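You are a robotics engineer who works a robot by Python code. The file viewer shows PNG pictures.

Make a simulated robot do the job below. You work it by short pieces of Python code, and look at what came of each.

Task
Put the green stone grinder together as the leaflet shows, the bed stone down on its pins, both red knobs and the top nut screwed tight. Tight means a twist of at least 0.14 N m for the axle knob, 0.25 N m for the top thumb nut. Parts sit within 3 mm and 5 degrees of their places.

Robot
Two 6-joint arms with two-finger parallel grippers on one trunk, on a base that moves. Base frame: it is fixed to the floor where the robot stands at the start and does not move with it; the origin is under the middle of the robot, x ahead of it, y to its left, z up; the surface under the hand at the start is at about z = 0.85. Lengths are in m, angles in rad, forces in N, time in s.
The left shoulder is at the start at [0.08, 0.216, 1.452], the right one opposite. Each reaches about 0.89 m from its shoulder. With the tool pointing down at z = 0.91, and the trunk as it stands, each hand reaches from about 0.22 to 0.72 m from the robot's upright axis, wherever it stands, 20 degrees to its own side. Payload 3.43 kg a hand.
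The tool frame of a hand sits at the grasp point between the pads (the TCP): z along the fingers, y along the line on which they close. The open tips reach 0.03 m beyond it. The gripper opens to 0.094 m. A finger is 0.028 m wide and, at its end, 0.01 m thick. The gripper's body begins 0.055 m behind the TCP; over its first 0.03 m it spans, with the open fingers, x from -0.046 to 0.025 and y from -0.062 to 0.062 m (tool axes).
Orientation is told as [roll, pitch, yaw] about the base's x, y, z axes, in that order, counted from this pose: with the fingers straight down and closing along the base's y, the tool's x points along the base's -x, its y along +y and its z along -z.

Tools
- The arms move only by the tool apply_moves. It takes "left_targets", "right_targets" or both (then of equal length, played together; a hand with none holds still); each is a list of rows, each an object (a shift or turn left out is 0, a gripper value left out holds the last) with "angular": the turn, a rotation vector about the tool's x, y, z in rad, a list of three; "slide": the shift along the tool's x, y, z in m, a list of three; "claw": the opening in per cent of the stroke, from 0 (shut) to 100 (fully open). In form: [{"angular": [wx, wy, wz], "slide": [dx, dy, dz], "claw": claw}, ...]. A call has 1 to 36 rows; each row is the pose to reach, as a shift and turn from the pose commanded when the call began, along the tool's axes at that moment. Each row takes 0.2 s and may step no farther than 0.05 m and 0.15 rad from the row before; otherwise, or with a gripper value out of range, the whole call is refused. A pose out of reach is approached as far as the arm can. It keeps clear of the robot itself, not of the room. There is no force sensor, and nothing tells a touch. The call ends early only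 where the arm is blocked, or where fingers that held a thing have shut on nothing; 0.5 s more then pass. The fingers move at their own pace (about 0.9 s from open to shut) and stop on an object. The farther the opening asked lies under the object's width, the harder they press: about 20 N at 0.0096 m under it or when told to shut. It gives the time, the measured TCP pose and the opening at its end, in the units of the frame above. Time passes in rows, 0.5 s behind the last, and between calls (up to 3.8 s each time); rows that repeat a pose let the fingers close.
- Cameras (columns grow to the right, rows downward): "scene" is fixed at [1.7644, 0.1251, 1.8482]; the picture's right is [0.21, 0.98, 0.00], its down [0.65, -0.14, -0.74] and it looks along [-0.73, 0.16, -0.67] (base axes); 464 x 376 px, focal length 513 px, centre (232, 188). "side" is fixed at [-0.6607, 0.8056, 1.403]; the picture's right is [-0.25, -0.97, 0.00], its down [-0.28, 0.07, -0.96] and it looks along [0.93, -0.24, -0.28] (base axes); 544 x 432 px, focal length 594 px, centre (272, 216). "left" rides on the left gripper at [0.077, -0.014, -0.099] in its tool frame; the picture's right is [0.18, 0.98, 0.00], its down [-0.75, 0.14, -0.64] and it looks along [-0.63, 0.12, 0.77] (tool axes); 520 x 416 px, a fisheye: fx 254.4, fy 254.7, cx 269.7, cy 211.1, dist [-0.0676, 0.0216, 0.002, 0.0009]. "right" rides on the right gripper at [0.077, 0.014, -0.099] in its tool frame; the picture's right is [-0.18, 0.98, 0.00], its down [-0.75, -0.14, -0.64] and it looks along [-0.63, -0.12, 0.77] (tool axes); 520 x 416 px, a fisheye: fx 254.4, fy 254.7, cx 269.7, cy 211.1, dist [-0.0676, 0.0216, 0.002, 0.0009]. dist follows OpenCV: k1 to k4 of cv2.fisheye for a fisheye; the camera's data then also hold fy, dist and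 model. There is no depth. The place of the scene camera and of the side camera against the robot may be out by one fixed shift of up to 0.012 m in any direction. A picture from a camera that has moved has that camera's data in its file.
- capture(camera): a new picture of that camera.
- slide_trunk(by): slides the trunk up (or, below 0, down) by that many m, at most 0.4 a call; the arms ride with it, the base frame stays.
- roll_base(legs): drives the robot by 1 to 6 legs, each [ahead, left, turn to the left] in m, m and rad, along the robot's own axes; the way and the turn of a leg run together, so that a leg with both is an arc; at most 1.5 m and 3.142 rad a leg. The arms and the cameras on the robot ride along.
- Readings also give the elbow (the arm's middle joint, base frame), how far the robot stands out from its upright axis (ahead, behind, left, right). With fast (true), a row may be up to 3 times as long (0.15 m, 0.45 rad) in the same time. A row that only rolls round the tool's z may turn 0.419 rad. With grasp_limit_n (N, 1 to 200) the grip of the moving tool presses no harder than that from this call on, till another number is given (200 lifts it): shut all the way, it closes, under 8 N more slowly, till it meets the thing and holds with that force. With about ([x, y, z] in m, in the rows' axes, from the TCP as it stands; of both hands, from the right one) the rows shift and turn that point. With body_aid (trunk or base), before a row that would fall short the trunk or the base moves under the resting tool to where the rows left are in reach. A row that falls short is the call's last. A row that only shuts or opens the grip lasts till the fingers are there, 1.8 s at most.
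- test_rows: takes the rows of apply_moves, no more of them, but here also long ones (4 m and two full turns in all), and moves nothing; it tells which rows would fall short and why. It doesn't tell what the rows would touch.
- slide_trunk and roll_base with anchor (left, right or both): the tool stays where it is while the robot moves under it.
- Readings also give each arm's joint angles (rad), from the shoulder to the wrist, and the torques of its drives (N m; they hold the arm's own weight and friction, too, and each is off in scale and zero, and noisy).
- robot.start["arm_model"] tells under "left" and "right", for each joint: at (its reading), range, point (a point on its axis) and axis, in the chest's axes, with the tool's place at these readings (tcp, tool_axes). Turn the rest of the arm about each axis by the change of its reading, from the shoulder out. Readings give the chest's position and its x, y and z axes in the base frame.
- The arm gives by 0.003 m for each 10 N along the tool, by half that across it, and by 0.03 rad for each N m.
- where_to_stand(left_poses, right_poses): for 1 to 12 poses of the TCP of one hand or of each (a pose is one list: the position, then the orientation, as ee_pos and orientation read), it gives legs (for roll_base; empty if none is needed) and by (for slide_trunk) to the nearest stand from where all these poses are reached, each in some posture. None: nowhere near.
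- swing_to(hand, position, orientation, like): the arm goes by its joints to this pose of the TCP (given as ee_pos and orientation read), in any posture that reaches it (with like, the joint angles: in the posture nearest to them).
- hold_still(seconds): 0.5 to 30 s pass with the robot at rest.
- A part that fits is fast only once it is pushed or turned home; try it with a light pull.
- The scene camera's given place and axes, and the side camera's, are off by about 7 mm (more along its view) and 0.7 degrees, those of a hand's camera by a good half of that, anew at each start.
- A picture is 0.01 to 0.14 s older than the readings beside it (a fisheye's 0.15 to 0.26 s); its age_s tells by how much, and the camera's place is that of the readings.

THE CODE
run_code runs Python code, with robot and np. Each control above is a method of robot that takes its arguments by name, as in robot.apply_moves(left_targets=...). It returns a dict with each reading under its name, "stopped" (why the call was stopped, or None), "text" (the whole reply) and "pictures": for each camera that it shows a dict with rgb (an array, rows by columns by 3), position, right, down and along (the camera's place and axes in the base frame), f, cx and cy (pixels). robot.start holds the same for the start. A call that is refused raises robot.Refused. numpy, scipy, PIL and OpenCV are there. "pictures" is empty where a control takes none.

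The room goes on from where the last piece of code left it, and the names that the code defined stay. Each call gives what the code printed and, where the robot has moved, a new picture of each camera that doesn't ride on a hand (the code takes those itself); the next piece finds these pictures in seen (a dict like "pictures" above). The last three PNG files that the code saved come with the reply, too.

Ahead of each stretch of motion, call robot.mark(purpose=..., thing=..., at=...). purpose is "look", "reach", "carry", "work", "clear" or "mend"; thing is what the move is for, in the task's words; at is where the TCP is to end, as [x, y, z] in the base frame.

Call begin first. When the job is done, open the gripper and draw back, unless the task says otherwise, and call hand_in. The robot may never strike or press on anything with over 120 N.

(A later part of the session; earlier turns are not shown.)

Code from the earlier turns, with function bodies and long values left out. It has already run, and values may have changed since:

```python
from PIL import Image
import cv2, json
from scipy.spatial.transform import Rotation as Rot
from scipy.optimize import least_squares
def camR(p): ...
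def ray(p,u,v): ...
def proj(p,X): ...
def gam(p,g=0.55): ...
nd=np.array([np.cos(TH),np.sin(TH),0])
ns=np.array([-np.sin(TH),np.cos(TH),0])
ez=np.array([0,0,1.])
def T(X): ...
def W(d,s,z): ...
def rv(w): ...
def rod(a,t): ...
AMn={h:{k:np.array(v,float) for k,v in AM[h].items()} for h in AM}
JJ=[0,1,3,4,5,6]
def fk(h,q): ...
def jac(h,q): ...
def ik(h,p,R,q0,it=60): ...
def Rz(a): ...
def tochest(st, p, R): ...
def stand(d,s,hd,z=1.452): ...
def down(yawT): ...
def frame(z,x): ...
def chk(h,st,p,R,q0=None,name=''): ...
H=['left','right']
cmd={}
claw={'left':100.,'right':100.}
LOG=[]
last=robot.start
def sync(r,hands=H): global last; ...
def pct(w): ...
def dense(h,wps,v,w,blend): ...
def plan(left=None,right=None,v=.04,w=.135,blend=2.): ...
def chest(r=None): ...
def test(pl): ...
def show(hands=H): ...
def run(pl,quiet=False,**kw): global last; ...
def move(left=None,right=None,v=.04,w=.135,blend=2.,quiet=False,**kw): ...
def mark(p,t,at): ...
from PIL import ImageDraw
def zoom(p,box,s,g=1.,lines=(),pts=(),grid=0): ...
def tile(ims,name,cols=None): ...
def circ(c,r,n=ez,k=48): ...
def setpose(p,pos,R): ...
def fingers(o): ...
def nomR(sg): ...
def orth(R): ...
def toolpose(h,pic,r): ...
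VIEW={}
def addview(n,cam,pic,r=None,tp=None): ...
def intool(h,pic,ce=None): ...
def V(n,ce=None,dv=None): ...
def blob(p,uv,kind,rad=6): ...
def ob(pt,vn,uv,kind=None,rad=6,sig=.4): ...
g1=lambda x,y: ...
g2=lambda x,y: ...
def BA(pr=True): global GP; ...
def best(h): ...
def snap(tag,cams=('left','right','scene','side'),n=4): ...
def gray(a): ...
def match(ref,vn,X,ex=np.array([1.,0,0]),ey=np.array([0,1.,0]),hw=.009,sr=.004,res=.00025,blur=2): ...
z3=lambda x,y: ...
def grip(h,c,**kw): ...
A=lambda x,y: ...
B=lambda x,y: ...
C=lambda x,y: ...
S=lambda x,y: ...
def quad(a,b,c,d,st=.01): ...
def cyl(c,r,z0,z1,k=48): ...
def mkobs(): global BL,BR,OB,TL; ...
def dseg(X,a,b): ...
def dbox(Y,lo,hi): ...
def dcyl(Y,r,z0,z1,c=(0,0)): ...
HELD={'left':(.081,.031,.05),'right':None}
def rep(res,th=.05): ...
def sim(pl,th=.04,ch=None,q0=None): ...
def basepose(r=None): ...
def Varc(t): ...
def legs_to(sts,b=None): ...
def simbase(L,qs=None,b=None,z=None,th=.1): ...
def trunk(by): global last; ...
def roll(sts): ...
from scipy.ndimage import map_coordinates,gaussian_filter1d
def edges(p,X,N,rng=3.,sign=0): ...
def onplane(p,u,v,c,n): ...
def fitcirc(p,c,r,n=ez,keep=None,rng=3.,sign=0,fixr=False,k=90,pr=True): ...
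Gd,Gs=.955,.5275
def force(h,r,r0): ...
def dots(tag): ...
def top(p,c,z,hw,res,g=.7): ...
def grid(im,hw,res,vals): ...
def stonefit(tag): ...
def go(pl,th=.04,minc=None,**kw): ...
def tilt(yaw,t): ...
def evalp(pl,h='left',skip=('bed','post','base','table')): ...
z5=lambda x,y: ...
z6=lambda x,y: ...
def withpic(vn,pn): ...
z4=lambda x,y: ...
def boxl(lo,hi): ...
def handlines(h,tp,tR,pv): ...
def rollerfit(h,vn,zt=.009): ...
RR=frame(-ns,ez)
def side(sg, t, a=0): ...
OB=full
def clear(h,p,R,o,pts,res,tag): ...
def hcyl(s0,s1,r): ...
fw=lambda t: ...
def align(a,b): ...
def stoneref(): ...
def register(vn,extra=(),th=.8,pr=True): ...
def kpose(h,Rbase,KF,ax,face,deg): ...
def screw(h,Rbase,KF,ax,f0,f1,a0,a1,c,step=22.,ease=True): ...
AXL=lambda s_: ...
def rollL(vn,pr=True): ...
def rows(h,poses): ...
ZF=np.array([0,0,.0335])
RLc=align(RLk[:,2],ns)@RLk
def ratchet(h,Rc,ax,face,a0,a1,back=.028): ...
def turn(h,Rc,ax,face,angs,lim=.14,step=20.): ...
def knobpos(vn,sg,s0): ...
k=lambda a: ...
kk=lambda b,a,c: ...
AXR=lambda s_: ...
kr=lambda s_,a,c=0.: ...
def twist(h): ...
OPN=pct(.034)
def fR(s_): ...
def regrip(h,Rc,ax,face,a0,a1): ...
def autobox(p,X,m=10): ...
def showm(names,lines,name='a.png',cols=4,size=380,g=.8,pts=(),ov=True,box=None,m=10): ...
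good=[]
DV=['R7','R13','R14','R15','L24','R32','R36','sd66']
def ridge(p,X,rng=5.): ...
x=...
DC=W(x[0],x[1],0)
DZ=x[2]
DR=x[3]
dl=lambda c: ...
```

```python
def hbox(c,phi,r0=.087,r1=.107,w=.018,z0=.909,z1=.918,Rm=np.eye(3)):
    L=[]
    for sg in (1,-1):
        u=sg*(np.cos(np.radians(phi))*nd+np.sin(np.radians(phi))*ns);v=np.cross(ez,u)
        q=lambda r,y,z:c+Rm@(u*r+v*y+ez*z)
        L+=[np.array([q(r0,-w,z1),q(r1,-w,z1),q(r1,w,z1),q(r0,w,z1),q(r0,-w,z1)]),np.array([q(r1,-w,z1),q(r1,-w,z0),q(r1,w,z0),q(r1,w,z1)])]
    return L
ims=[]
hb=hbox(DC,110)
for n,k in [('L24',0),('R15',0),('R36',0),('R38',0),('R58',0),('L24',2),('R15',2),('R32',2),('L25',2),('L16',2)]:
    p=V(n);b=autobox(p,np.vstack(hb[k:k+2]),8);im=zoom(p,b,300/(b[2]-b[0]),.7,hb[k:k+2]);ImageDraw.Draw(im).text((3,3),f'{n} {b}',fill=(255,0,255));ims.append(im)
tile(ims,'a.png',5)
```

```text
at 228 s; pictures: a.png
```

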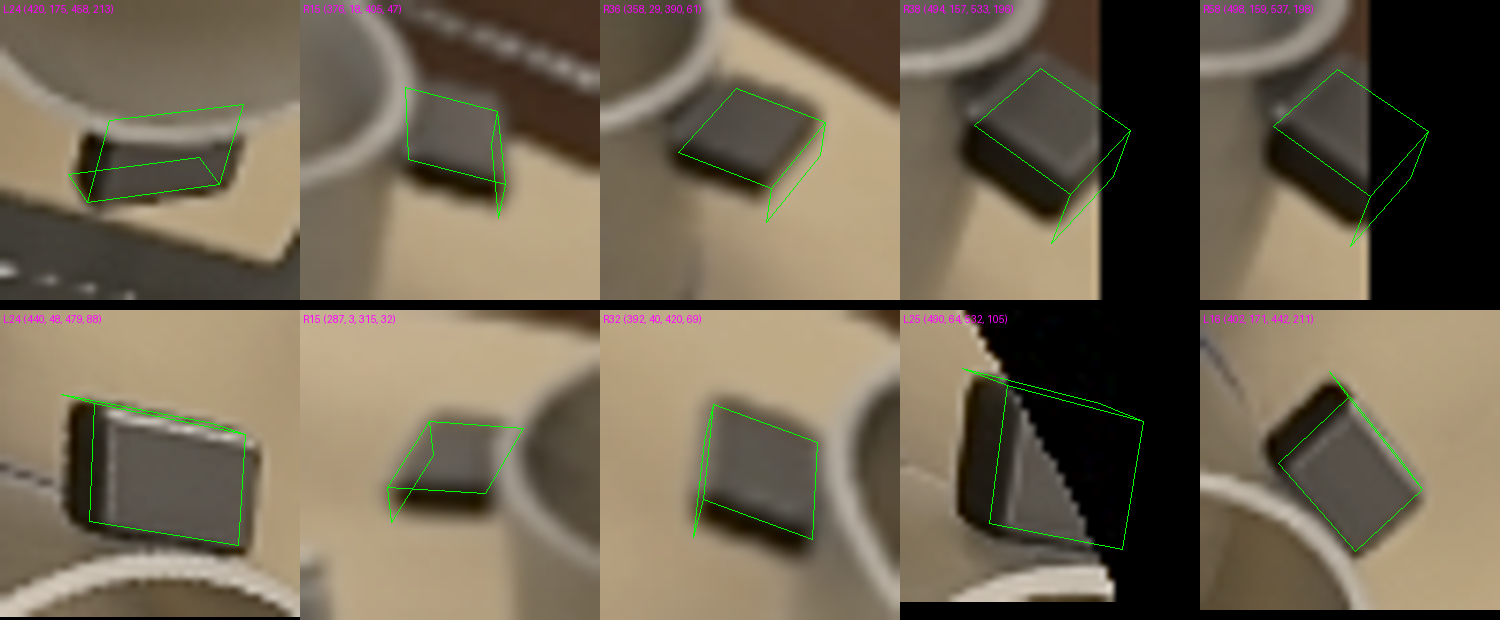

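```python
for i in range(len(LOG)-48,len(LOG)):
    c,r=LOG[i]
    def ang(h):
        Rb={'left':RLc,'right':RR}[h];ax={'left':ns,'right':-ns}[h];return np.degrees(Rot.from_matrix(c[h][1]@Rb.T).as_rotvec()@ax)
    print(i,'L',np.round(T(c['left'][0]),4),'%.0f'%ang('left'),r['left_opening'],'J7 %.2f tau %.2f'%(r['left_joint angles'][6],r['left_joint torques'][6]),'| R',np.round(T(c['right'][0]),3),'%.0f'%ang('right'),r['right_opening'],'tau %.2f'%r['right_joint torques'][6])
print(T(AXL(.4762)),[T(RLc[:,k]) for k in range(3)],OPN)
print(last['text'])
```

```text
42 L [0.9551 0.4345 0.9743] -90 0.0271 J7 2.81 tau -0.07 | R [0.954 0.636 0.977] 0 0.0728 tau 0.27
43 L [0.9551 0.4365 0.9743] -90 0.0271 J7 2.81 tau -0.04 | R [0.954 0.636 0.977] 0 0.0728 tau 0.31
44 L [0.9551 0.4385 0.9743] -90 0.0271 J7 2.81 tau -0.03 | R [0.954 0.636 0.977] 0 0.0728 tau 0.27
45 L [0.9561 0.4393 0.9748] 30 0.0273 J7 0.79 tau -0.03 | R [0.954 0.636 0.977] 0 0.0728 tau 0.27
46 L [0.956  0.4398 0.9736] 150 0.0273 J7 -1.38 tau -0.03 | R [0.954 0.636 0.977] 0 0.0728 tau 0.34
47 L [0.956  0.4363 0.9736] 150 0.0273 J7 -1.38 tau -0.04 | R [0.954 0.636 0.977] 0 0.0728 tau 0.21
48 L [0.956  0.4383 0.9736] 150 0.0373 J7 -1.38 tau -0.03 | R [0.954 0.636 0.977] 0 0.0728 tau 0.30
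49 L [0.9558 0.4386 0.9742] -30 0.0373 J7 1.79 tau -0.07 | R [0.954 0.636 0.977] 0 0.0728 tau 0.32
50 L [0.9558 0.4401 0.9747] -30 0.0274 J7 1.79 tau 0.00 | R [0.954 0.636 0.977] 0 0.0728 tau 0.30
51 L [0.9558 0.4401 0.9747] 90 0.0274 J7 -0.30 tau 0.00 | R [0.954 0.636 0.977] 0 0.0728 tau 0.27
52 L [0.9558 0.4401 0.9747] -150 0.0274 J7 -2.40 tau 0.02 | R [0.954 0.636 0.977] 0 0.0728 tau 0.34
53 L [0.9558 0.4406 0.9747] -30 0.0375 J7 1.79 tau -0.03 | R [0.954 0.636 0.977] 0 0.0728 tau 0.27
54 L [0.9558 0.4406 0.9747] -30 0.0272 J7 1.79 tau -0.05 | R [0.954 0.636 0.977] 0 0.0728 tau 0.29
55 L [0.9558 0.4406 0.9747] 50 0.0269 J7 0.39 tau -0.02 | R [0.954 0.636 0.977] 0 0.0728 tau 0.28
56 L [0.9558 0.4406 0.9747] 130 0.0269 J7 -1.00 tau -0.05 | R [0.954 0.636 0.977] 0 0.0728 tau 0.31
57 L [0.9558 0.4406 0.9747] -150 0.0269 J7 -2.39 tau 0.01 | R [0.954 0.636 0.977] 0 0.0728 tau 0.32
58 L [0.9558 0.4408 0.9747] -30 0.037 J7 1.80 tau -0.01 | R [0.954 0.636 0.977] 0 0.0728 tau 0.37
59 L [0.9558 0.4408 0.9747] -30 0.0271 J7 1.78 tau 0.02 | R [0.954 0.636 0.977] 0 0.0728 tau 0.26
60 L [0.9558 0.4408 0.9747] 10 0.0271 J7 1.09 tau -0.06 | R [0.954 0.636 0.977] 0 0.0728 tau 0.29
61 L [0.9558 0.4408 0.9747] 50 0.0271 J7 0.39 tau 0.03 | R [0.954 0.636 0.977] 0 0.0728 tau 0.28
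62 L [0.9558 0.4408 0.9747] 90 0.0271 J7 -0.30 tau 0.00 | R [0.954 0.636 0.977] 0 0.0728 tau 0.25
63 L [0.9558 0.4408 0.9747] 130 0.0272 J7 -1.00 tau -0.05 | R [0.954 0.636 0.977] 0 0.0728 tau 0.31
64 L [0.9558 0.4408 0.9747] 170 0.0272 J7 -1.70 tau -0.06 | R [0.954 0.636 0.977] 0 0.0728 tau 0.30
65 L [0.9558 0.4408 0.9747] -150 0.0272 J7 -2.40 tau -0.05 | R [0.954 0.636 0.977] 0 0.0728 tau 0.24
66 L [0.9554 0.4408 0.9747] -30 0.0373 J7 1.80 tau -0.08 | R [0.954 0.636 0.977] 0 0.0728 tau 0.25
67 L [0.9554 0.4408 0.9747] -30 0.0275 J7 1.80 tau -0.04 | R [0.954 0.636 0.977] 0 0.0728 tau 0.30
68 L [0.9554 0.4408 0.9747] 30 0.0275 J7 0.74 tau 0.03 | R [0.954 0.636 0.977] 0 0.0728 tau 0.28
69 L [0.9554 0.4408 0.9747] 90 0.0275 J7 -0.30 tau -0.05 | R [0.954 0.636 0.977] 0 0.0728 tau 0.24
70 L [0.9554 0.4408 0.9747] 150 0.0274 J7 -1.35 tau -0.13 | R [0.954 0.636 0.977] 0 0.0728 tau 0.29
71 L [0.9554 0.4408 0.9747] -150 0.0271 J7 -2.40 tau -0.17 | R [0.954 0.636 0.977] 0 0.0728 tau 0.28
72 L [0.9554 0.4408 0.9747] -139 0.027 J7 -2.57 tau -0.24 | R [0.954 0.636 0.977] 0 0.0728 tau 0.33
73 L [0.9554 0.4408 0.9747] -130 0.0274 J7 -2.74 tau -0.19 | R [0.954 0.636 0.977] 0 0.0728 tau 0.24
74 L [0.9554 0.4088 0.9753] 90 0.0371 J7 -0.30 tau -0.03 | R [0.954 0.636 0.977] 0 0.0728 tau 0.29
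75 L [1.07 0.15 0.97] 82 0.0371 J7 -0.57 tau -0.05 | R [0.962 0.367 0.922] -20 0.0399 tau 0.29
76 L [1.07 0.15 0.97] 82 0.0371 J7 -0.57 tau -0.02 | R [0.962 0.367 0.883] -20 0.0399 tau 0.27
77 L [1.07 0.15 0.97] 82 0.0371 J7 -0.57 tau -0.02 | R [0.962 0.367 0.883] -20 0.0272 tau 0.27
78 L [1.07 0.15 0.97] 82 0.0371 J7 -0.58 tau -0.02 | R [0.955 0.64  0.974] -0 0.0272 tau 0.35
79 L [1.07 0.15 0.97] 82 0.0371 J7 -0.58 tau -0.01 | R [0.954 0.611 0.975] -90 0.0272 tau 0.27
80 L [1.07 0.15 0.97] 82 0.0371 J7 -0.57 tau -0.01 | R [0.954 0.612 0.975] 45 0.0272 tau 0.33
81 L [1.07 0.15 0.97] 82 0.0371 J7 -0.57 tau -0.02 | R [0.954 0.615 0.975] 45 0.0272 tau 0.26
82 L [1.07 0.15 0.97] 82 0.0371 J7 -0.57 tau -0.01 | R [0.954 0.612 0.975] 135 0.0272 tau 0.28
83 L [1.07 0.15 0.97] 82 0.0371 J7 -0.57 tau 0.01 | R [0.954 0.612 0.975] 45 0.0272 tau 0.32
84 L [1.07 0.15 0.97] 82 0.0371 J7 -0.57 tau -0.02 | R [0.954 0.611 0.975] 135 0.0273 tau 0.32
85 L [1.07 0.15 0.97] 82 0.0371 J7 -0.57 tau 0.01 | R [0.954 0.611 0.975] 45 0.0274 tau 0.29
86 L [1.07 0.15 0.97] 82 0.0371 J7 -0.57 tau -0.02 | R [0.954 0.61  0.975] 135 0.0274 tau 0.29
87 L [1.07 0.15 0.97] 82 0.0371 J7 -0.57 tau -0.01 | R [0.954 0.61  0.975] -15 0.0272 tau 0.25
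88 L [1.07 0.15 0.97] 82 0.0371 J7 -0.57 tau -0.01 | R [0.954 0.61  0.975] 25 0.0272 tau 0.42
89 L [1.07 0.15 0.97] 82 0.0371 J7 -0.57 tau 0.00 | R [0.954 0.61  0.975] 37 0.0277 tau 0.59
[0.9554 0.4743 0.9747] [array([0., 0., 1.]), array([ 1., -0., -0.]), array([0., 1., 0.])] 36.17021276595745
clock: 228.4
left_ee_pos: [0.9378, 0.5374, 0.9693]
left_orientation: [0.001, -0.315, -2.761]
left_opening: 0.0371
left_joint angles: [0.625, -0.185, 0.0, 2.128, 0.183, -1.679, -0.574]
left_joint torques: [-0.02, 5.11, 0.0, 6.56, 0.23, 0.33, 0.0]
left_elbow: [1.1632, 0.8205, 1.0816]
right_ee_pos: [0.6601, 0.9211, 0.9744]
right_orientation: [-1.573, 0.926, 0.383]
right_opening: 0.0277
right_joint angles: [0.164, 0.244, 0.0, 1.025, 1.52, -1.737, 1.909]
right_joint torques: [0.1, 12.73, 0.12, 4.33, 1.03, 0.05, 0.59]
right_elbow: [0.8682, 1.1723, 1.1065]
right joints allow a turn about the tool's z of: [1.047, -4.887]
trunk travel left (down, up): [-0.778, 0.062]
robot x, y, heading: [1.146, 1.0282, -2.769]
stands out: [0.573, 0.383, 0.432, 0.363]
chest position: [1.1437, 1.0256, 1.4463]
chest axes: [[-0.9307, -0.3659, 0.0001], [0.3659, -0.9307, -0.0005], [0.0003, -0.0005, 1.0]]
at 228 s; pictures: none, as the robot has not moved
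```

```python
TL=W(.847,.315,1.115);BL=W(.708,.256,.855);TR=W(1.01,-.072,1.116);BR=BL+TR-TL
nrm=np.cross(BL-TL,TR-TL);nrm/=np.linalg.norm(nrm);print(T(nrm))
sc=[]
for n in VIEW:
    p=V(n);X=np.array([TL,TR,BR,BL]);X=X*.8+.2*X.mean(0);uv=proj(p,X);c=(X-p['position'])@camR(p)
    if (p['position']-TL)@nrm>0 and (c[:,2]>0).all():
        ins=np.mean((uv[:,0]>0)&(uv[:,0]<520)&(uv[:,1]>0)&(uv[:,1]<300))
        sc.append((round(cv2.contourArea(uv.astype(np.float32))*ins),n,ins))
print(sorted(sc)[::-1][:12])
import os,glob;print(sorted(glob.glob('*.png')))
```

```text
[-0.7974 -0.3346  0.5022]
[(12580, 'R0', np.float64(0.5)), (10089, 'L6', np.float64(0.5)), (6722, 'sd8b', np.float64(1.0)), (6722, 'sd7', np.float64(1.0)), (6722, 'sd66', np.float64(1.0)), (6722, 'sd59', np.float64(1.0)), (6722, 'sd58', np.float64(1.0)), (6722, 'sd56', np.float64(1.0)), (6722, 'sd55', np.float64(1.0)), (6722, 'sd53', np.float64(1.0)), (6722, 'sd51', np.float64(1.0)), (6722, 'sd5', np.float64(1.0))]
['a.png', 'b.png', 'c.png', 'l.png', 'r.png', 's.png']
at 228 s; pictures: none, as the robot has not moved
```

```python
def rect(p,O,U,Vv,w,h,g=1.):
    a,b=np.meshgrid(np.linspace(0,1,w),np.linspace(0,1,h));X=O+a.reshape(-1,1)*U+b.reshape(-1,1)*Vv;uv=(proj(p,X)-.5).astype(np.float32).reshape(h,w,2)
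    q=gam(p,g) if g!=1 else p
    return Image.fromarray(cv2.remap(q['rgb'],uv[...,0],uv[...,1],cv2.INTER_CUBIC))
ims=[]
for n in ['L0','R0','L1','R1','L2','R2','L3','L6','sd66']:
    im=rect(V(n),TL,TR-TL,BL-TL,500,360);ImageDraw.Draw(im).text((3,3),n,fill=(255,0,255));ims.append(im)
tile(ims,'a.png',3)
```

```text
at 228 s; pictures: a.png
```

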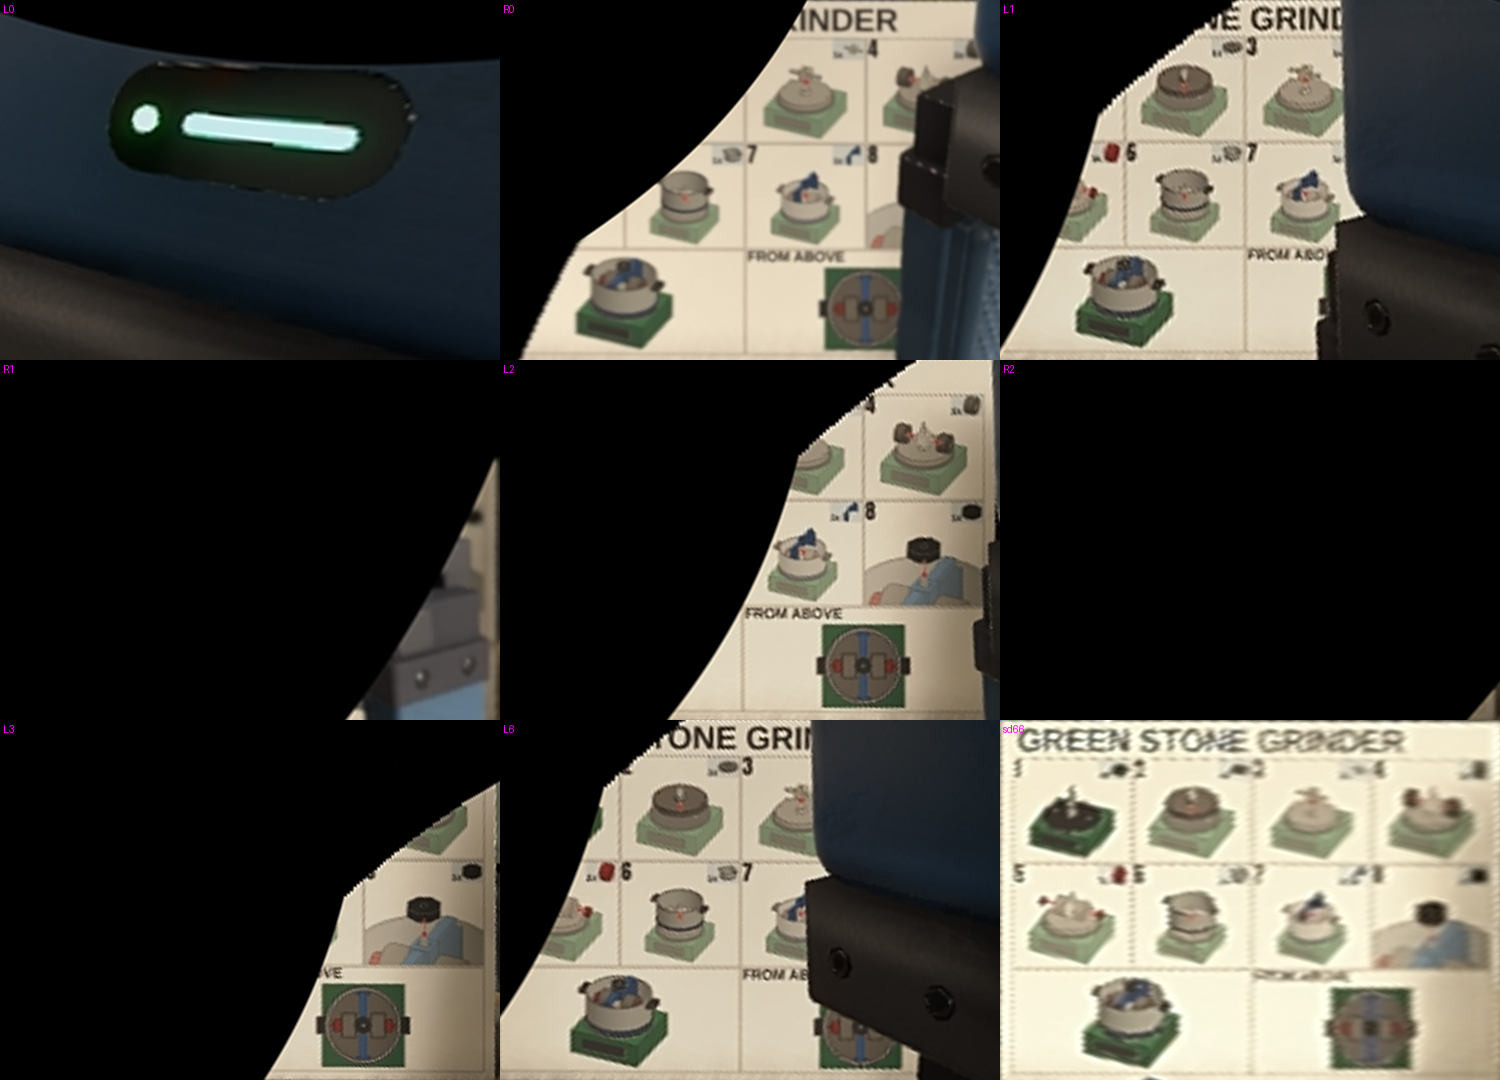

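```python
b=basepose();c=np.array([b[0],b[1],0])
Ls=[circ(c+ez*z,.3) for z in (.02,.25)]+[np.array([W(d,s,0),W(d,s,.82)]) for d,s in ((.56,.595),(1.06,.595))]
tile([zoom(V('sc66'),(264,200,464,376),3.5,.6,Ls),zoom(V('sd66'),(0,232,250,432),3,.6,Ls)],'a.png')
tile([zoom(V(n),(0,0,544,432),1.4,.6) for n in ('sc13','sd13','sc14','sd14')],'b.png',2)
print({k:np.round(v,3).tolist() for k,v in AMn['right'].items()})
```

```text
{'at': [-0.478, 0.972, 0.0, 0.849, 0.0, -1.822, 0.478], 'range': [[-1.868, 1.868], [-1.152, 2.164], [0.0, 0.0], [0.035, 2.566], [-2.862, 2.862], [-2.007, 2.007], [-3.002, 3.002]], 'point': [[0.08, -0.216, 0.102], [0.08, -0.216, 0.0], [0.16, -0.174, -0.061], [0.364, -0.068, -0.173], [0.46, -0.019, -0.184], [0.646, 0.077, -0.13], [0.646, 0.077, -0.2]], 'axis': [[0.0, 0.0, -1.0], [0.46, -0.888, 0.0], [0.0, 0.0, 0.0], [0.46, -0.888, 0.0], [0.86, 0.445, 0.248], [0.46, -0.888, 0.0], [0.0, 0.0, -1.0]], 'slides': [0.0, 0.0, 0.0, 0.0, 0.0, 0.0, 0.0], 'tcp': [0.646, 0.077, -0.335], 'tool_axes': [[-1.0, 0.0, -0.0], [0.0, 1.0, 0.0], [0.0, 0.0, -1.0]]}
at 228 s; pictures: a.png, b.png
```

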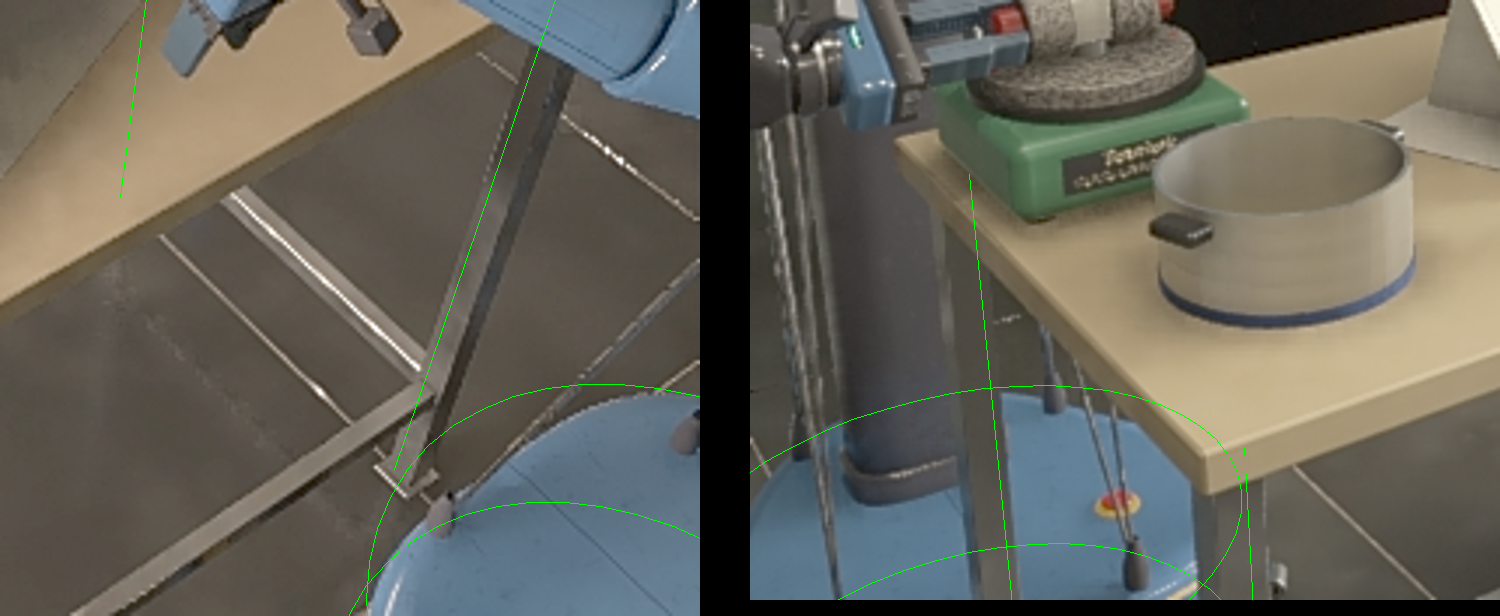

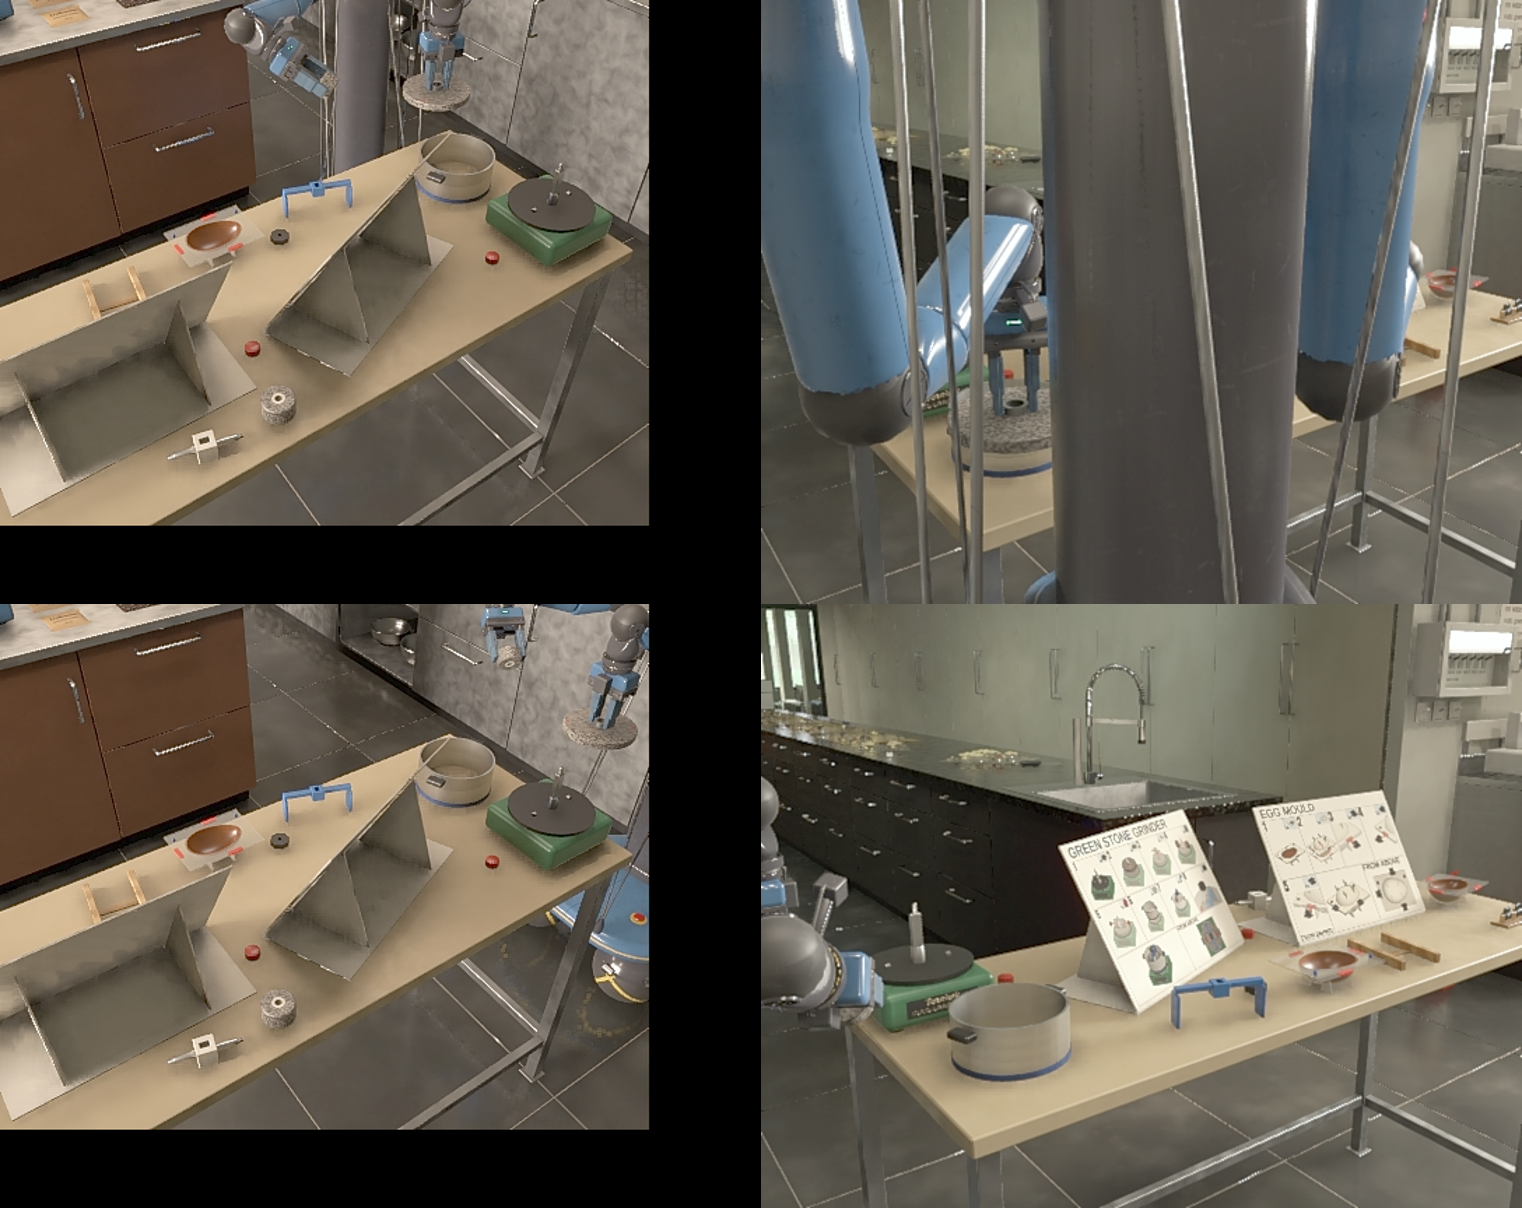

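```python
udir=lambda a:np.cos(np.radians(a))*nd+np.sin(np.radians(a))*ns
tipf=lambda t,R:rod(ns,-np.radians(t))@R
PK=DC-DR*udir(19.5)+ez*(DZ-.015)
for st in [stand(.225,.21,-30,1.48),stand(.225,.27,-25,1.48),stand(.225,.27,-25,1.505)]:
    print(np.round(st,3));q=None
    for nm,p,R in [('pre',PK+ez*.08,down(-70.5)),('pick',PK,down(-70.5)),('lift',PK+ez*.1,down(-70.5)),('over',W(.79,.5275,1.07),tipf(12,down(-90))),('centre',W(.871,.5275,1.04),down(-90)),('place',W(.871,.5275,.992),down(-90)),('out',W(.871,.5275,1.055),down(-90)),
      ('br',W(.612,.164,.925),down(-88)),('brover',W(.80,.52,1.08),tipf(10,down(0))),('brabove',W(Gd,Gs,1.085),down(0)),('brplace',W(Gd,Gs,1.022),down(0)),('nut',W(.661,.037,.882),down(0)),('nutplace',W(Gd,Gs,1.043),down(0))]:
        q=chk('left',st,p,R,q,nm)
```

```text
[ 0.131  0.279 -0.143  1.48 ]
pre        left [ 0.96 -0.28  2.21 -0.   -1.93 -1.67] err 0.0000 mar 0.08 elbow [0.34 0.33 1.12] wrist [0.62 0.46 1.2 ]
pick       left [ 0.96 -0.31  1.98 -0.   -1.67 -1.67] err 0.0000 mar 0.34 elbow [0.33 0.33 1.12] wrist [0.62 0.46 1.12]
lift       left [ 0.96 -0.27  2.26 -0.   -2.   -1.67] err 0.0000 mar 0.01 elbow [0.35 0.33 1.12] wrist [0.62 0.46 1.22]
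over       left [ 0.98  0.17  1.97  0.1  -1.95 -1.98] err 0.0000 mar 0.05 elbow [0.49 0.4  1.13] wrist [0.75 0.53 1.27]
centre     left [ 0.87  0.44  1.49 -0.   -1.93 -1.92] err 0.0000 mar 0.08 elbow [0.58 0.42 1.17] wrist [0.87 0.53 1.25]
place      left [ 0.87  0.42  1.37 -0.   -1.79 -1.92] err 0.0000 mar 0.22 elbow [0.57 0.42 1.16] wrist [0.87 0.53 1.2 ]
out        left [ 0.87  0.45  1.52 -0.   -1.97 -1.92] err 0.0000 mar 0.04 elbow [0.58 0.42 1.17] wrist [0.87 0.53 1.26]
br         left [-0.22 -0.2   1.92  0.   -1.73 -0.79] err 0.0000 mar 0.28 elbow [0.38 0.38 1.12] wrist [0.61 0.16 1.13]
brover     left [ 0.95  0.22  1.95  0.08 -2.01 -0.38] err 0.0000 mar 0.00 elbow [0.51 0.4  1.13] wrist [0.76 0.52 1.28]
brabove    left [ 0.82  0.71  1.16 -0.   -1.88 -0.3 ] err 0.0000 mar 0.13 elbow [0.65 0.43 1.23] wrist [0.95 0.53 1.29]
brplace    left [ 0.82  0.69  1.01 -0.   -1.7  -0.3 ] err 0.0000 mar 0.31 elbow [0.65 0.43 1.22] wrist [0.95 0.53 1.23]
nut        left [-0.37  0.16  1.4   0.   -1.56  0.89] err 0.0000 mar 0.45 elbow [0.46 0.28 1.13] wrist [0.66 0.04 1.09]
nutplace   left [ 0.82  0.69  1.07 -0.   -1.76 -0.3 ] err 0.0000 mar 0.25 elbow [0.65 0.43 1.23] wrist [0.95 0.53 1.25]
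[ 0.109  0.334 -0.056  1.48 ]
pre        left [ 0.56 -0.3   2.23 -0.   -1.92 -1.35] err 0.0000 mar 0.09 elbow [0.32 0.42 1.12] wrist [0.62 0.46 1.2 ]
pick       left [ 0.56 -0.33  1.99 -0.   -1.66 -1.35] err 0.0000 mar 0.34 elbow [0.31 0.42 1.13] wrist [0.62 0.46 1.12]
lift       left [ 0.56 -0.29  2.28 -0.   -1.99 -1.35] err 0.0000 mar 0.02 elbow [0.32 0.42 1.12] wrist [0.62 0.46 1.22]
over       left [ 0.7   0.14  2.02  0.06 -1.95 -1.8 ] err 0.0000 mar 0.06 elbow [0.47 0.45 1.13] wrist [0.75 0.53 1.27]
centre     left [ 0.63  0.42  1.52 -0.   -1.94 -1.77] err 0.0000 mar 0.07 elbow [0.57 0.47 1.16] wrist [0.87 0.53 1.25]
place      left [ 0.63  0.4   1.4  -0.   -1.8  -1.77] err 0.0000 mar 0.21 elbow [0.56 0.47 1.16] wrist [0.87 0.53 1.2 ]
out        left [ 0.63  0.43  1.55 -0.   -1.98 -1.77] err 0.0000 mar 0.03 elbow [0.57 0.47 1.17] wrist [0.87 0.53 1.26]
br         left [-0.44 -0.02  1.75  0.   -1.73 -0.66] err 0.0000 mar 0.28 elbow [0.41 0.41 1.12] wrist [0.61 0.16 1.13]
brover     left [ 0.67  0.19  1.99  0.04 -2.01 -0.21] err 0.0000 mar -0.00 elbow [0.49 0.46 1.13] wrist [0.76 0.52 1.28]
brabove    left [ 0.6   0.7   1.19 -0.   -1.89 -0.17] err 0.0000 mar 0.12 elbow [0.65 0.48 1.23] wrist [0.95 0.53 1.29]
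brplace    left [ 0.6   0.67  1.03 -0.   -1.71 -0.17] err 0.0000 mar 0.30 elbow [0.64 0.47 1.22] wrist [0.95 0.53 1.23]
nut        left [-0.53  0.38  1.09  0.   -1.47  0.97] err 0.0000 mar 0.54 elbow [0.48 0.29 1.16] wrist [0.66 0.04 1.09]
nutplace   left [ 0.6   0.68  1.09 -0.   -1.77 -0.17] err 0.0000 mar 0.24 elbow [0.64 0.47 1.22] wrist [0.95 0.53 1.25]
[ 0.109  0.334 -0.056  1.505]
pre        left [ 0.56 -0.32  2.16 -0.   -1.84 -1.35] err 0.0000 mar 0.17 elbow [0.31 0.42 1.15] wrist [0.62 0.46 1.2 ]
pick       left [ 0.56 -0.33  1.91 -0.   -1.59 -1.35] err 0.0000 mar 0.42 elbow [0.31 0.42 1.15] wrist [0.62 0.46 1.12]
lift       left [ 0.56 -0.31  2.21 -0.   -1.9  -1.35] err 0.0000 mar 0.10 elbow [0.31 0.42 1.15] wrist [0.62 0.46 1.22]
over       left [ 0.7   0.11  1.97  0.06 -1.87 -1.81] err 0.0000 mar 0.13 elbow [0.46 0.45 1.15] wrist [0.75 0.53 1.27]
centre     left [ 0.63  0.41  1.46 -0.   -1.87 -1.77] err 0.0000 mar 0.14 elbow [0.56 0.47 1.19] wrist [0.87 0.53 1.25]
place      left [ 0.63  0.39  1.33 -0.   -1.73 -1.77] err 0.0000 mar 0.28 elbow [0.56 0.47 1.18] wrist [0.87 0.53 1.2 ]
out        left [ 0.63  0.42  1.5  -0.   -1.91 -1.77] err 0.0000 mar 0.10 elbow [0.57 0.47 1.19] wrist [0.87 0.53 1.26]
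br         left [-0.44 -0.02  1.67  0.   -1.65 -0.66] err 0.0000 mar 0.36 elbow [0.41 0.41 1.14] wrist [0.61 0.16 1.13]
brover     left [ 0.67  0.16  1.94  0.04 -1.93 -0.21] err 0.0000 mar 0.08 elbow [0.48 0.45 1.15] wrist [0.76 0.52 1.28]
brabove    left [ 0.6   0.68  1.13 -0.   -1.82 -0.17] err 0.0000 mar 0.19 elbow [0.64 0.47 1.25] wrist [0.95 0.53 1.29]
brplace    left [ 0.6   0.68  0.95 -0.   -1.63 -0.17] err 0.0000 mar 0.38 elbow [0.64 0.47 1.25] wrist [0.95 0.53 1.23]
nut        left [-0.53  0.4   0.97  0.   -1.37  0.97] err 0.0000 mar 0.64 elbow [0.49 0.29 1.19] wrist [0.66 0.04 1.09]
nutplace   left [ 0.6   0.67  1.02 -0.   -1.7  -0.17] err 0.0000 mar 0.31 elbow [0.64 0.47 1.24] wrist [0.95 0.53 1.25]
at 228 s; pictures: none, as the robot has not moved
```

```python
HELD['right']=None
OB['drum']=np.vstack([circ(DC+ez*z,DR+.002,ez,90) for z in (.86,.88,.90,.915,DZ)]+hbox(DC,109.5))
OB['knobR']=np.vstack([circ(W(Gd,s_,.9745),.0145,ns,36) for s_ in np.linspace(.578,.594,5)])
fL=AXL(.4762);pk,Rk=kpose('left',RLc,ZF,ns,fL,-30);print(T(pk))
pr,Rr=cmd['right']
c0=claw['right'];claw['right']=OPN
pl=plan(left=[(W(1.085,.30,.985),rod(ns,np.radians(25))@side(1,35,8),None,.045),(W(.99,.39,.98),rod(ns,np.radians(-20))@RLc,None,.04),(pk-.035*ns,Rk,None,.025),(pk-.024*ns,Rk,None,.008)])
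plr=plan(right=[(pr+.035*ns,Rr,OPN,.02),(W(1.0,.70,.99),RR,OPN),(W(1.142,.776,1.0),side(-1,5,30),OPN)])
n=len(pl['left']);rr=[(pr,Rr,OPN)]*3+plr['right'];print(n,len(rr));pl['right']=rr+[rr[-1]]*(n-len(rr))
claw['right']=c0
go(pl,.03)
```

```text
[0.9554 0.4408 0.9747]
26 16
sim left 26 rows, end q [ 0.25  0.25  1.01  1.5  -1.8   1.78] worst margin -0.03 row 8 err 0.0000 dq 0.13
sim right 26 rows, end q [ 1.04 -0.3   1.76  1.41 -2.08  1.4 ] worst margin -0.07 row 15 err 0.0000 dq 0.17
clearances: [(('right', 'finger', 'bed'), (0.002, 2)), (('right', 'finger', 'rollerR'), (0.002, 2)), (('right', 'finger', 'knobR'), (0.002, 3)), (('left', 'finger', 'bed'), (0.005, 25)), (('left', 'finger', 'knobL'), (0.011, 25)), (('right', 'finger', 'base'), (0.015, 0)), (('right', 'finger', 'hub'), (0.017, 3)), (('left', 'finger', 'base'), (0.02, 23)), (('left', 'finger', 'hub'), (0.026, 25))]
left hand would fall short: row 8, 9, 10 (row 8: joint 5 at its end (1 is at the shoulder); short by 0.005 m and 0.07 rad; another posture of the arm reaches the last pose; with body_aid the robot looks for a place from which the rows are in reach)
right hand would fall short: row 15, 16, 17, 18, 19, 20, 21, 22, 23, 24, 25, 26 (row 15: joint 5 at its end (1 is at the shoulder); short by 0.028 m and 0.087 rad; the last pose is in reach with the trunk moved by -0.3 m; with body_aid the robot looks for a place from which the rows are in reach)
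at 228 s; pictures: scene, side
```

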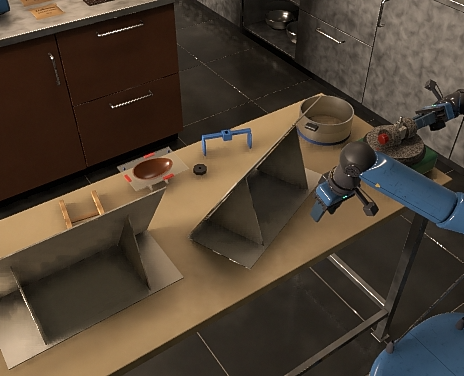

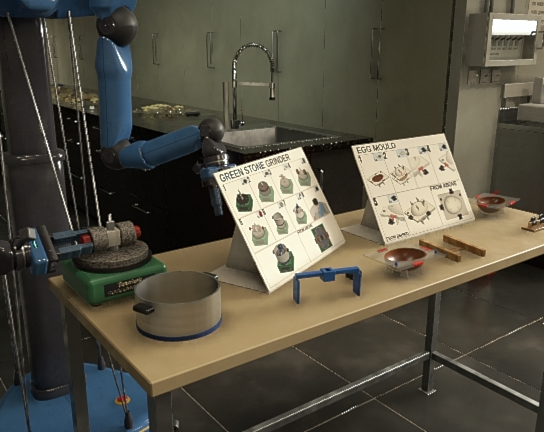

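```python
pk,Rk=kpose('left',RLc,ZF,ns,fL,-25)
c0=claw['right'];claw['right']=OPN
pl=plan(left=[(W(1.075,.31,.975),rod(ns,np.radians(25))@side(1,35,18),None,.045),(W(.99,.39,.98),rod(ns,np.radians(-12))@side(1,5,5),None,.04),(pk-.035*ns,Rk,None,.025),(pk-.024*ns,Rk,None,.008)])
plr=plan(right=[(pr+.035*ns,Rr,OPN,.02),(W(1.0,.70,.99),side(-1,0,10),OPN),(W(1.13,.79,1.0),side(-1,5,45),OPN)])
n=len(pl['left']);rr=[(pr,Rr,OPN)]*3+plr['right'];print(n,len(rr));pl['right']=rr+[rr[-1]]*(n-len(rr))
claw['right']=c0
if go(pl,.03):
    robot.mark(purpose='reach',thing='near red knob (right hand lets go of the far knob)',at=[float(x) for x in pk])
    run(pl);rfree=last
    snap('67');register('L67')
    p=V('L67');tile([zoom(p,(170,80,370,260),4,.7,[circ(fL,.014,ns)]),Image.fromarray(V('R67')['rgb'])],'a.png')
```

```text
26 17
sim left 26 rows, end q [ 0.25  0.25  1.01  1.5  -1.8   1.7 ] worst margin 0.04 row 6 err 0.0000 dq 0.15
sim right 26 rows, end q [ 1.12 -0.38  1.82  1.43 -1.9   1.4 ] worst margin 0.11 row 16 err 0.0000 dq 0.16
clearances: [(('right', 'finger', 'bed'), (0.002, 2)), (('right', 'finger', 'rollerR'), (0.002, 2)), (('right', 'finger', 'knobR'), (0.002, 3)), (('left', 'finger', 'bed'), (0.007, 25)), (('left', 'finger', 'knobL'), (0.011, 25)), (('right', 'finger', 'base'), (0.015, 0)), (('right', 'finger', 'hub'), (0.017, 3)), (('left', 'finger', 'base'), (0.021, 24)), (('left', 'finger', 'hub'), (0.026, 25))]
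left hand would fall short: row 16 (row 16: the arm would meet the robot's body; short by 0.012 m and 0.122 rad; another posture of the arm reaches the last pose; with body_aid the robot looks for a place from which the rows are in reach)
right hand would fall short: row 15, 16, 17, 18, 19, 20, 21, 22, 23, 24, 25, 26 (row 15: the arm would meet the robot's body; short by 0.036 m and 0.14 rad; the last pose is in reach with the trunk moved by -0.6 m; with body_aid the robot looks for a place from which the rows are in reach)
at 228 s; pictures: scene, side
```

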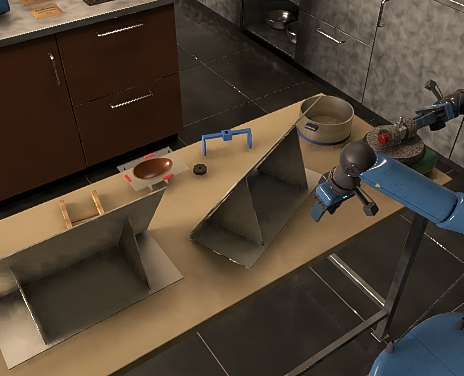

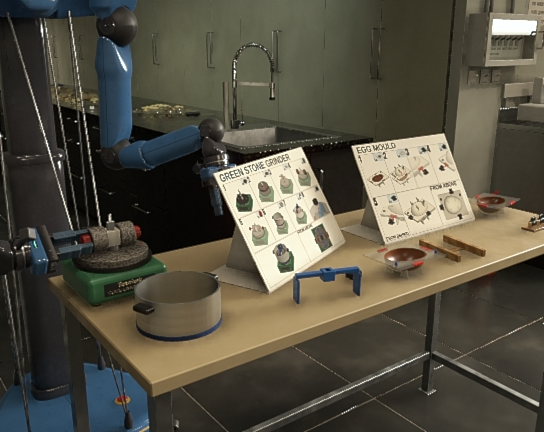

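```python
c0=claw['right'];claw['right']=OPN
plr=plan(right=[(pr+.035*ns,Rr,OPN,.02),(W(.99,.70,.99),side(-1,0,10),OPN),(W(1.05,.79,1.0),side(-1,5,35),OPN)])
rr=[(pr,Rr,OPN)]*3+plr['right'];pl['right']=rr+[rr[-1]]*(n-len(rr))
claw['right']=c0
if go(pl,.03):
    robot.mark(purpose='reach',thing='near red knob (right hand lets go of the far knob)',at=[float(x) for x in pk])
    run(pl);rfree=last
    snap('67');register('L67')
    p=V('L67');tile([zoom(p,(170,80,370,260),4,.7,[circ(fL,.014,ns)]),Image.fromarray(V('R67')['rgb'])],'a.png')
```

```text
sim left 26 rows, end q [ 0.25  0.25  1.01  1.5  -1.8   1.7 ] worst margin 0.04 row 6 err 0.0000 dq 0.15
sim right 26 rows, end q [ 0.82 -0.16  1.64  1.46 -1.78  1.46] worst margin 0.19 row 7 err 0.0000 dq 0.12
clearances: [(('right', 'finger', 'bed'), (0.002, 2)), (('right', 'finger', 'rollerR'), (0.002, 2)), (('right', 'finger', 'knobR'), (0.002, 3)), (('left', 'finger', 'bed'), (0.007, 25)), (('left', 'finger', 'knobL'), (0.011, 25)), (('right', 'finger', 'base'), (0.015, 0)), (('right', 'finger', 'hub'), (0.017, 3)), (('left', 'finger', 'base'), (0.021, 24)), (('left', 'finger', 'hub'), (0.026, 25))]
left hand would fall short: row 16 (row 16: the arm would meet the robot's body; short by 0.012 m and 0.122 rad; another posture of the arm reaches the last pose; with body_aid the robot looks for a place from which the rows are in reach)
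at 228 s; pictures: scene, side
```

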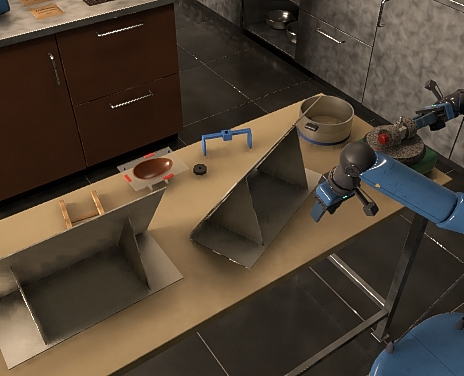

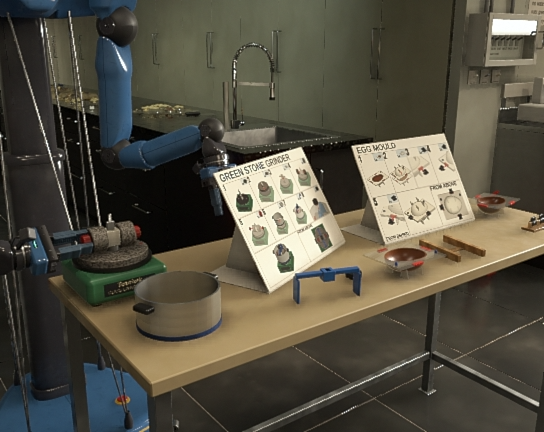

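```python
def qs(pl,h,ch=None,q0=None):
    cpos,cR=ch or chest();q=np.array(last[h+'_joint angles'] if q0 is None else q0)
    for i,(p,R,c) in enumerate(pl[h]):
        q,e,mar=ik(h,cR.T@(p-cpos),cR.T@R,q);print(i+1,np.round(T(p),3),np.round(q[JJ],2),'elbow(chest)',np.round(fk(h,q)[2][2],2))
qs(pl,'left')
prt=pl['right']
pl=plan(left=[(W(1.055,.31,.975),rod(ns,np.radians(25))@side(1,35,18),None,.045),(W(.975,.39,.98),rod(ns,np.radians(-12))@side(1,5,5),None,.04),(pk-.035*ns,Rk,None,.025),(pk-.024*ns,Rk,None,.008)])
pl['right']=(prt+prt[-1:]*5)[:len(pl['left'])];go(pl,.04)
```

```text
1 [1.07  0.153 0.97 ] [ 0.62 -0.18  2.12  0.19 -1.7  -0.54] elbow(chest) [ 0.06  0.2  -0.36]
2 [1.07  0.161 0.97 ] [ 0.62 -0.16  2.11  0.22 -1.76 -0.45] elbow(chest) [ 0.06  0.2  -0.36]
3 [1.071 0.171 0.971] [ 0.62 -0.14  2.1   0.27 -1.82 -0.33] elbow(chest) [ 0.07  0.21 -0.36]
4 [1.071 0.182 0.971] [ 0.62 -0.13  2.08  0.32 -1.87 -0.21] elbow(chest) [ 0.07  0.21 -0.36]
5 [1.071 0.193 0.971] [ 0.63 -0.11  2.06  0.39 -1.91 -0.09] elbow(chest) [ 0.08  0.21 -0.36]
6 [1.072 0.203 0.972] [ 0.64 -0.11  2.04  0.45 -1.94  0.03] elbow(chest) [ 0.08  0.21 -0.36]
7 [1.072 0.214 0.972] [ 0.65 -0.11  2.02  0.52 -1.96  0.15] elbow(chest) [ 0.08  0.21 -0.36]
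8 [1.072 0.225 0.972] [ 0.66 -0.11  1.99  0.6  -1.97  0.27] elbow(chest) [ 0.08  0.21 -0.36]
9 [1.073 0.236 0.973] [ 0.67 -0.12  1.98  0.67 -1.97  0.39] elbow(chest) [ 0.08  0.21 -0.36]
10 [1.073 0.246 0.973] [ 0.68 -0.13  1.96  0.75 -1.96  0.5 ] elbow(chest) [ 0.07  0.21 -0.36]
11 [1.073 0.257 0.973] [ 0.69 -0.15  1.94  0.82 -1.94  0.6 ] elbow(chest) [ 0.07  0.21 -0.36]
12 [1.074 0.268 0.974] [ 0.7  -0.17  1.93  0.89 -1.91  0.71] elbow(chest) [ 0.06  0.2  -0.36]
13 [1.074 0.278 0.974] [ 0.71 -0.19  1.91  0.96 -1.88  0.81] elbow(chest) [ 0.05  0.19 -0.36]
14 [1.074 0.289 0.974] [ 0.71 -0.22  1.9   1.02 -1.84  0.9 ] elbow(chest) [ 0.05  0.19 -0.36]
15 [1.075 0.3   0.975] [ 0.72 -0.26  1.89  1.09 -1.79  0.99] elbow(chest) [ 0.04  0.18 -0.36]
16 [1.071 0.311 0.975] [ 0.69 -0.26  1.87  1.14 -1.75  1.09] elbow(chest) [ 0.03  0.18 -0.36]
17 [1.06  0.324 0.976] [ 0.63 -0.23  1.82  1.18 -1.75  1.2 ] elbow(chest) [ 0.04  0.19 -0.36]
18 [1.045 0.338 0.977] [ 0.56 -0.16  1.73  1.22 -1.77  1.31] elbow(chest) [ 0.06  0.2  -0.36]
19 [1.03  0.352 0.978] [ 0.5  -0.09  1.64  1.26 -1.78  1.4 ] elbow(chest) [ 0.08  0.22 -0.36]
20 [1.015 0.366 0.979] [ 0.44 -0.03  1.53  1.32 -1.8   1.48] elbow(chest) [ 0.1   0.23 -0.36]
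21 [1.    0.38  0.979] [ 0.38  0.04  1.41  1.38 -1.81  1.55] elbow(chest) [ 0.13  0.24 -0.36]
22 [0.984 0.392 0.979] [ 0.33  0.12  1.27  1.43 -1.82  1.61] elbow(chest) [ 0.16  0.24 -0.36]
23 [0.967 0.401 0.977] [ 0.3   0.2   1.12  1.46 -1.82  1.66] elbow(chest) [ 0.18  0.25 -0.35]
24 [0.957 0.409 0.975] [ 0.27  0.25  1.02  1.49 -1.82  1.69] elbow(chest) [ 0.2   0.25 -0.34]
25 [0.955 0.415 0.975] [ 0.25  0.26  1.01  1.49 -1.81  1.69] elbow(chest) [ 0.2   0.25 -0.34]
26 [0.955 0.417 0.975] [ 0.25  0.25  1.01  1.5  -1.8   1.7 ] elbow(chest) [ 0.2   0.25 -0.34]
sim left 26 rows, end q [ 0.25  0.25  1.01  1.5  -1.8   1.7 ] worst margin 0.05 row 6 err 0.0000 dq 0.13
sim right 26 rows, end q [ 0.82 -0.16  1.64  1.46 -1.78  1.46] worst margin 0.19 row 7 err 0.0000 dq 0.12
clearances: [(('right', 'finger', 'bed'), (0.002, 2)), (('right', 'finger', 'rollerR'), (0.002, 2)), (('right', 'finger', 'knobR'), (0.002, 3)), (('left', 'finger', 'bed'), (0.007, 25)), (('left', 'finger', 'knobL'), (0.011, 25)), (('right', 'finger', 'base'), (0.015, 0)), (('right', 'finger', 'hub'), (0.017, 3)), (('left', 'finger', 'base'), (0.021, 24)), (('left', 'finger', 'hub'), (0.026, 25)), (('left', 'finger', 'rollerL'), (0.03, 25)), (('left', 'wrist', 'gusset'), (0.038, 25))]
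every row is in reach
at 228 s; pictures: scene, side
```

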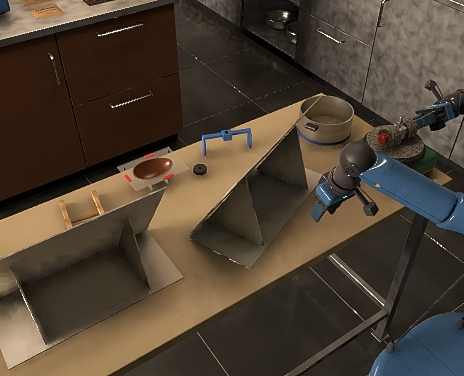

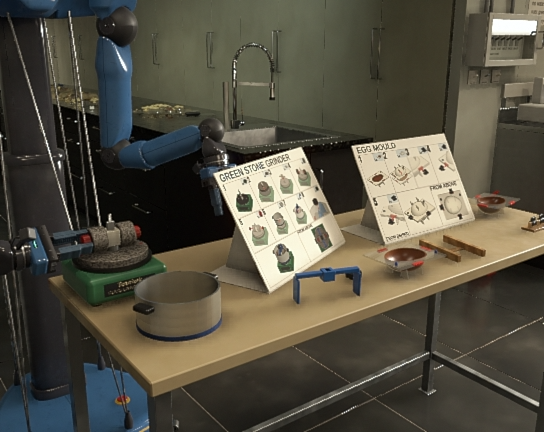

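```python
robot.mark(purpose='reach',thing='near red knob (the right hand lets go of the far knob)',at=[float(x) for x in pk])
run(pl);rfree=last
snap('67');register('L67')
p=V('L67');tile([zoom(p,(170,80,370,260),4,.7,[circ(AXL(.4762-.015),.014,ns)]),Image.fromarray(V('R67')['rgb'])],'a.png')
```

```text
left T [0.9559 0.4185 0.9741] meas-cmd mm [ 0.5  1.8 -0.6] rot mrad [0.9 2.5 2.5] open 0.0371 q [ 0.246  0.248  1.023  1.499 -1.798  1.695] tau [ 0.23 11.85  5.84  1.05 -0.28 -0.07]
right T [1.0516 0.7901 0.9991] meas-cmd mm [ 1.6  0.1 -0.9] rot mrad [-2.   3.2 -3.3] open 0.0343 q [ 0.824 -0.171  1.648  1.464 -1.777  1.454] tau [-1.03  6.06  4.56  1.11  0.05  0.29]
Traceback (most recent call last):
  File "code106", line 4, in <module>
    snap('67');register('L67')
               ~~~~~~~~^^^^^^^
  File "code63", line 14, in register
    uv,s_=match(REF,pv,X,hw=.009,blur=4)
          ~~~~~^^^^^^^^^^^^^^^^^^^^^^^^^
  File "code13", line 4, in match
    a=gray(rect(V(ref) if isinstance(ref,str) else ref,X-hw*(ex+ey),ex,ey,2*hw+1e-9,2*hw+1e-9,res));pv=V(vn) if isinstance(vn,str) else vn
           ~~~~^^^^^^^^^^^^^^^^^^^^^^^^^^^^^^^^^^^^^^^^^^^^^^^^^^^^^^^^^^^^^^^^^^^^^^^^^^^^^^^^^^^
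  File "code99", line 3, in rect
    a,b=np.meshgrid(np.linspace(0,1,w),np.linspace(0,1,h));X=O+a.reshape(-1,1)*U+b.reshape(-1,1)*Vv;uv=(proj(p,X)-.5).astype(np.float32).reshape(h,w,2)
                    ~~~~~~~~~~~^^^^^^^
TypeError: 'float' object cannot be interpreted as an integer
at 234 s; pictures: scene, side
```

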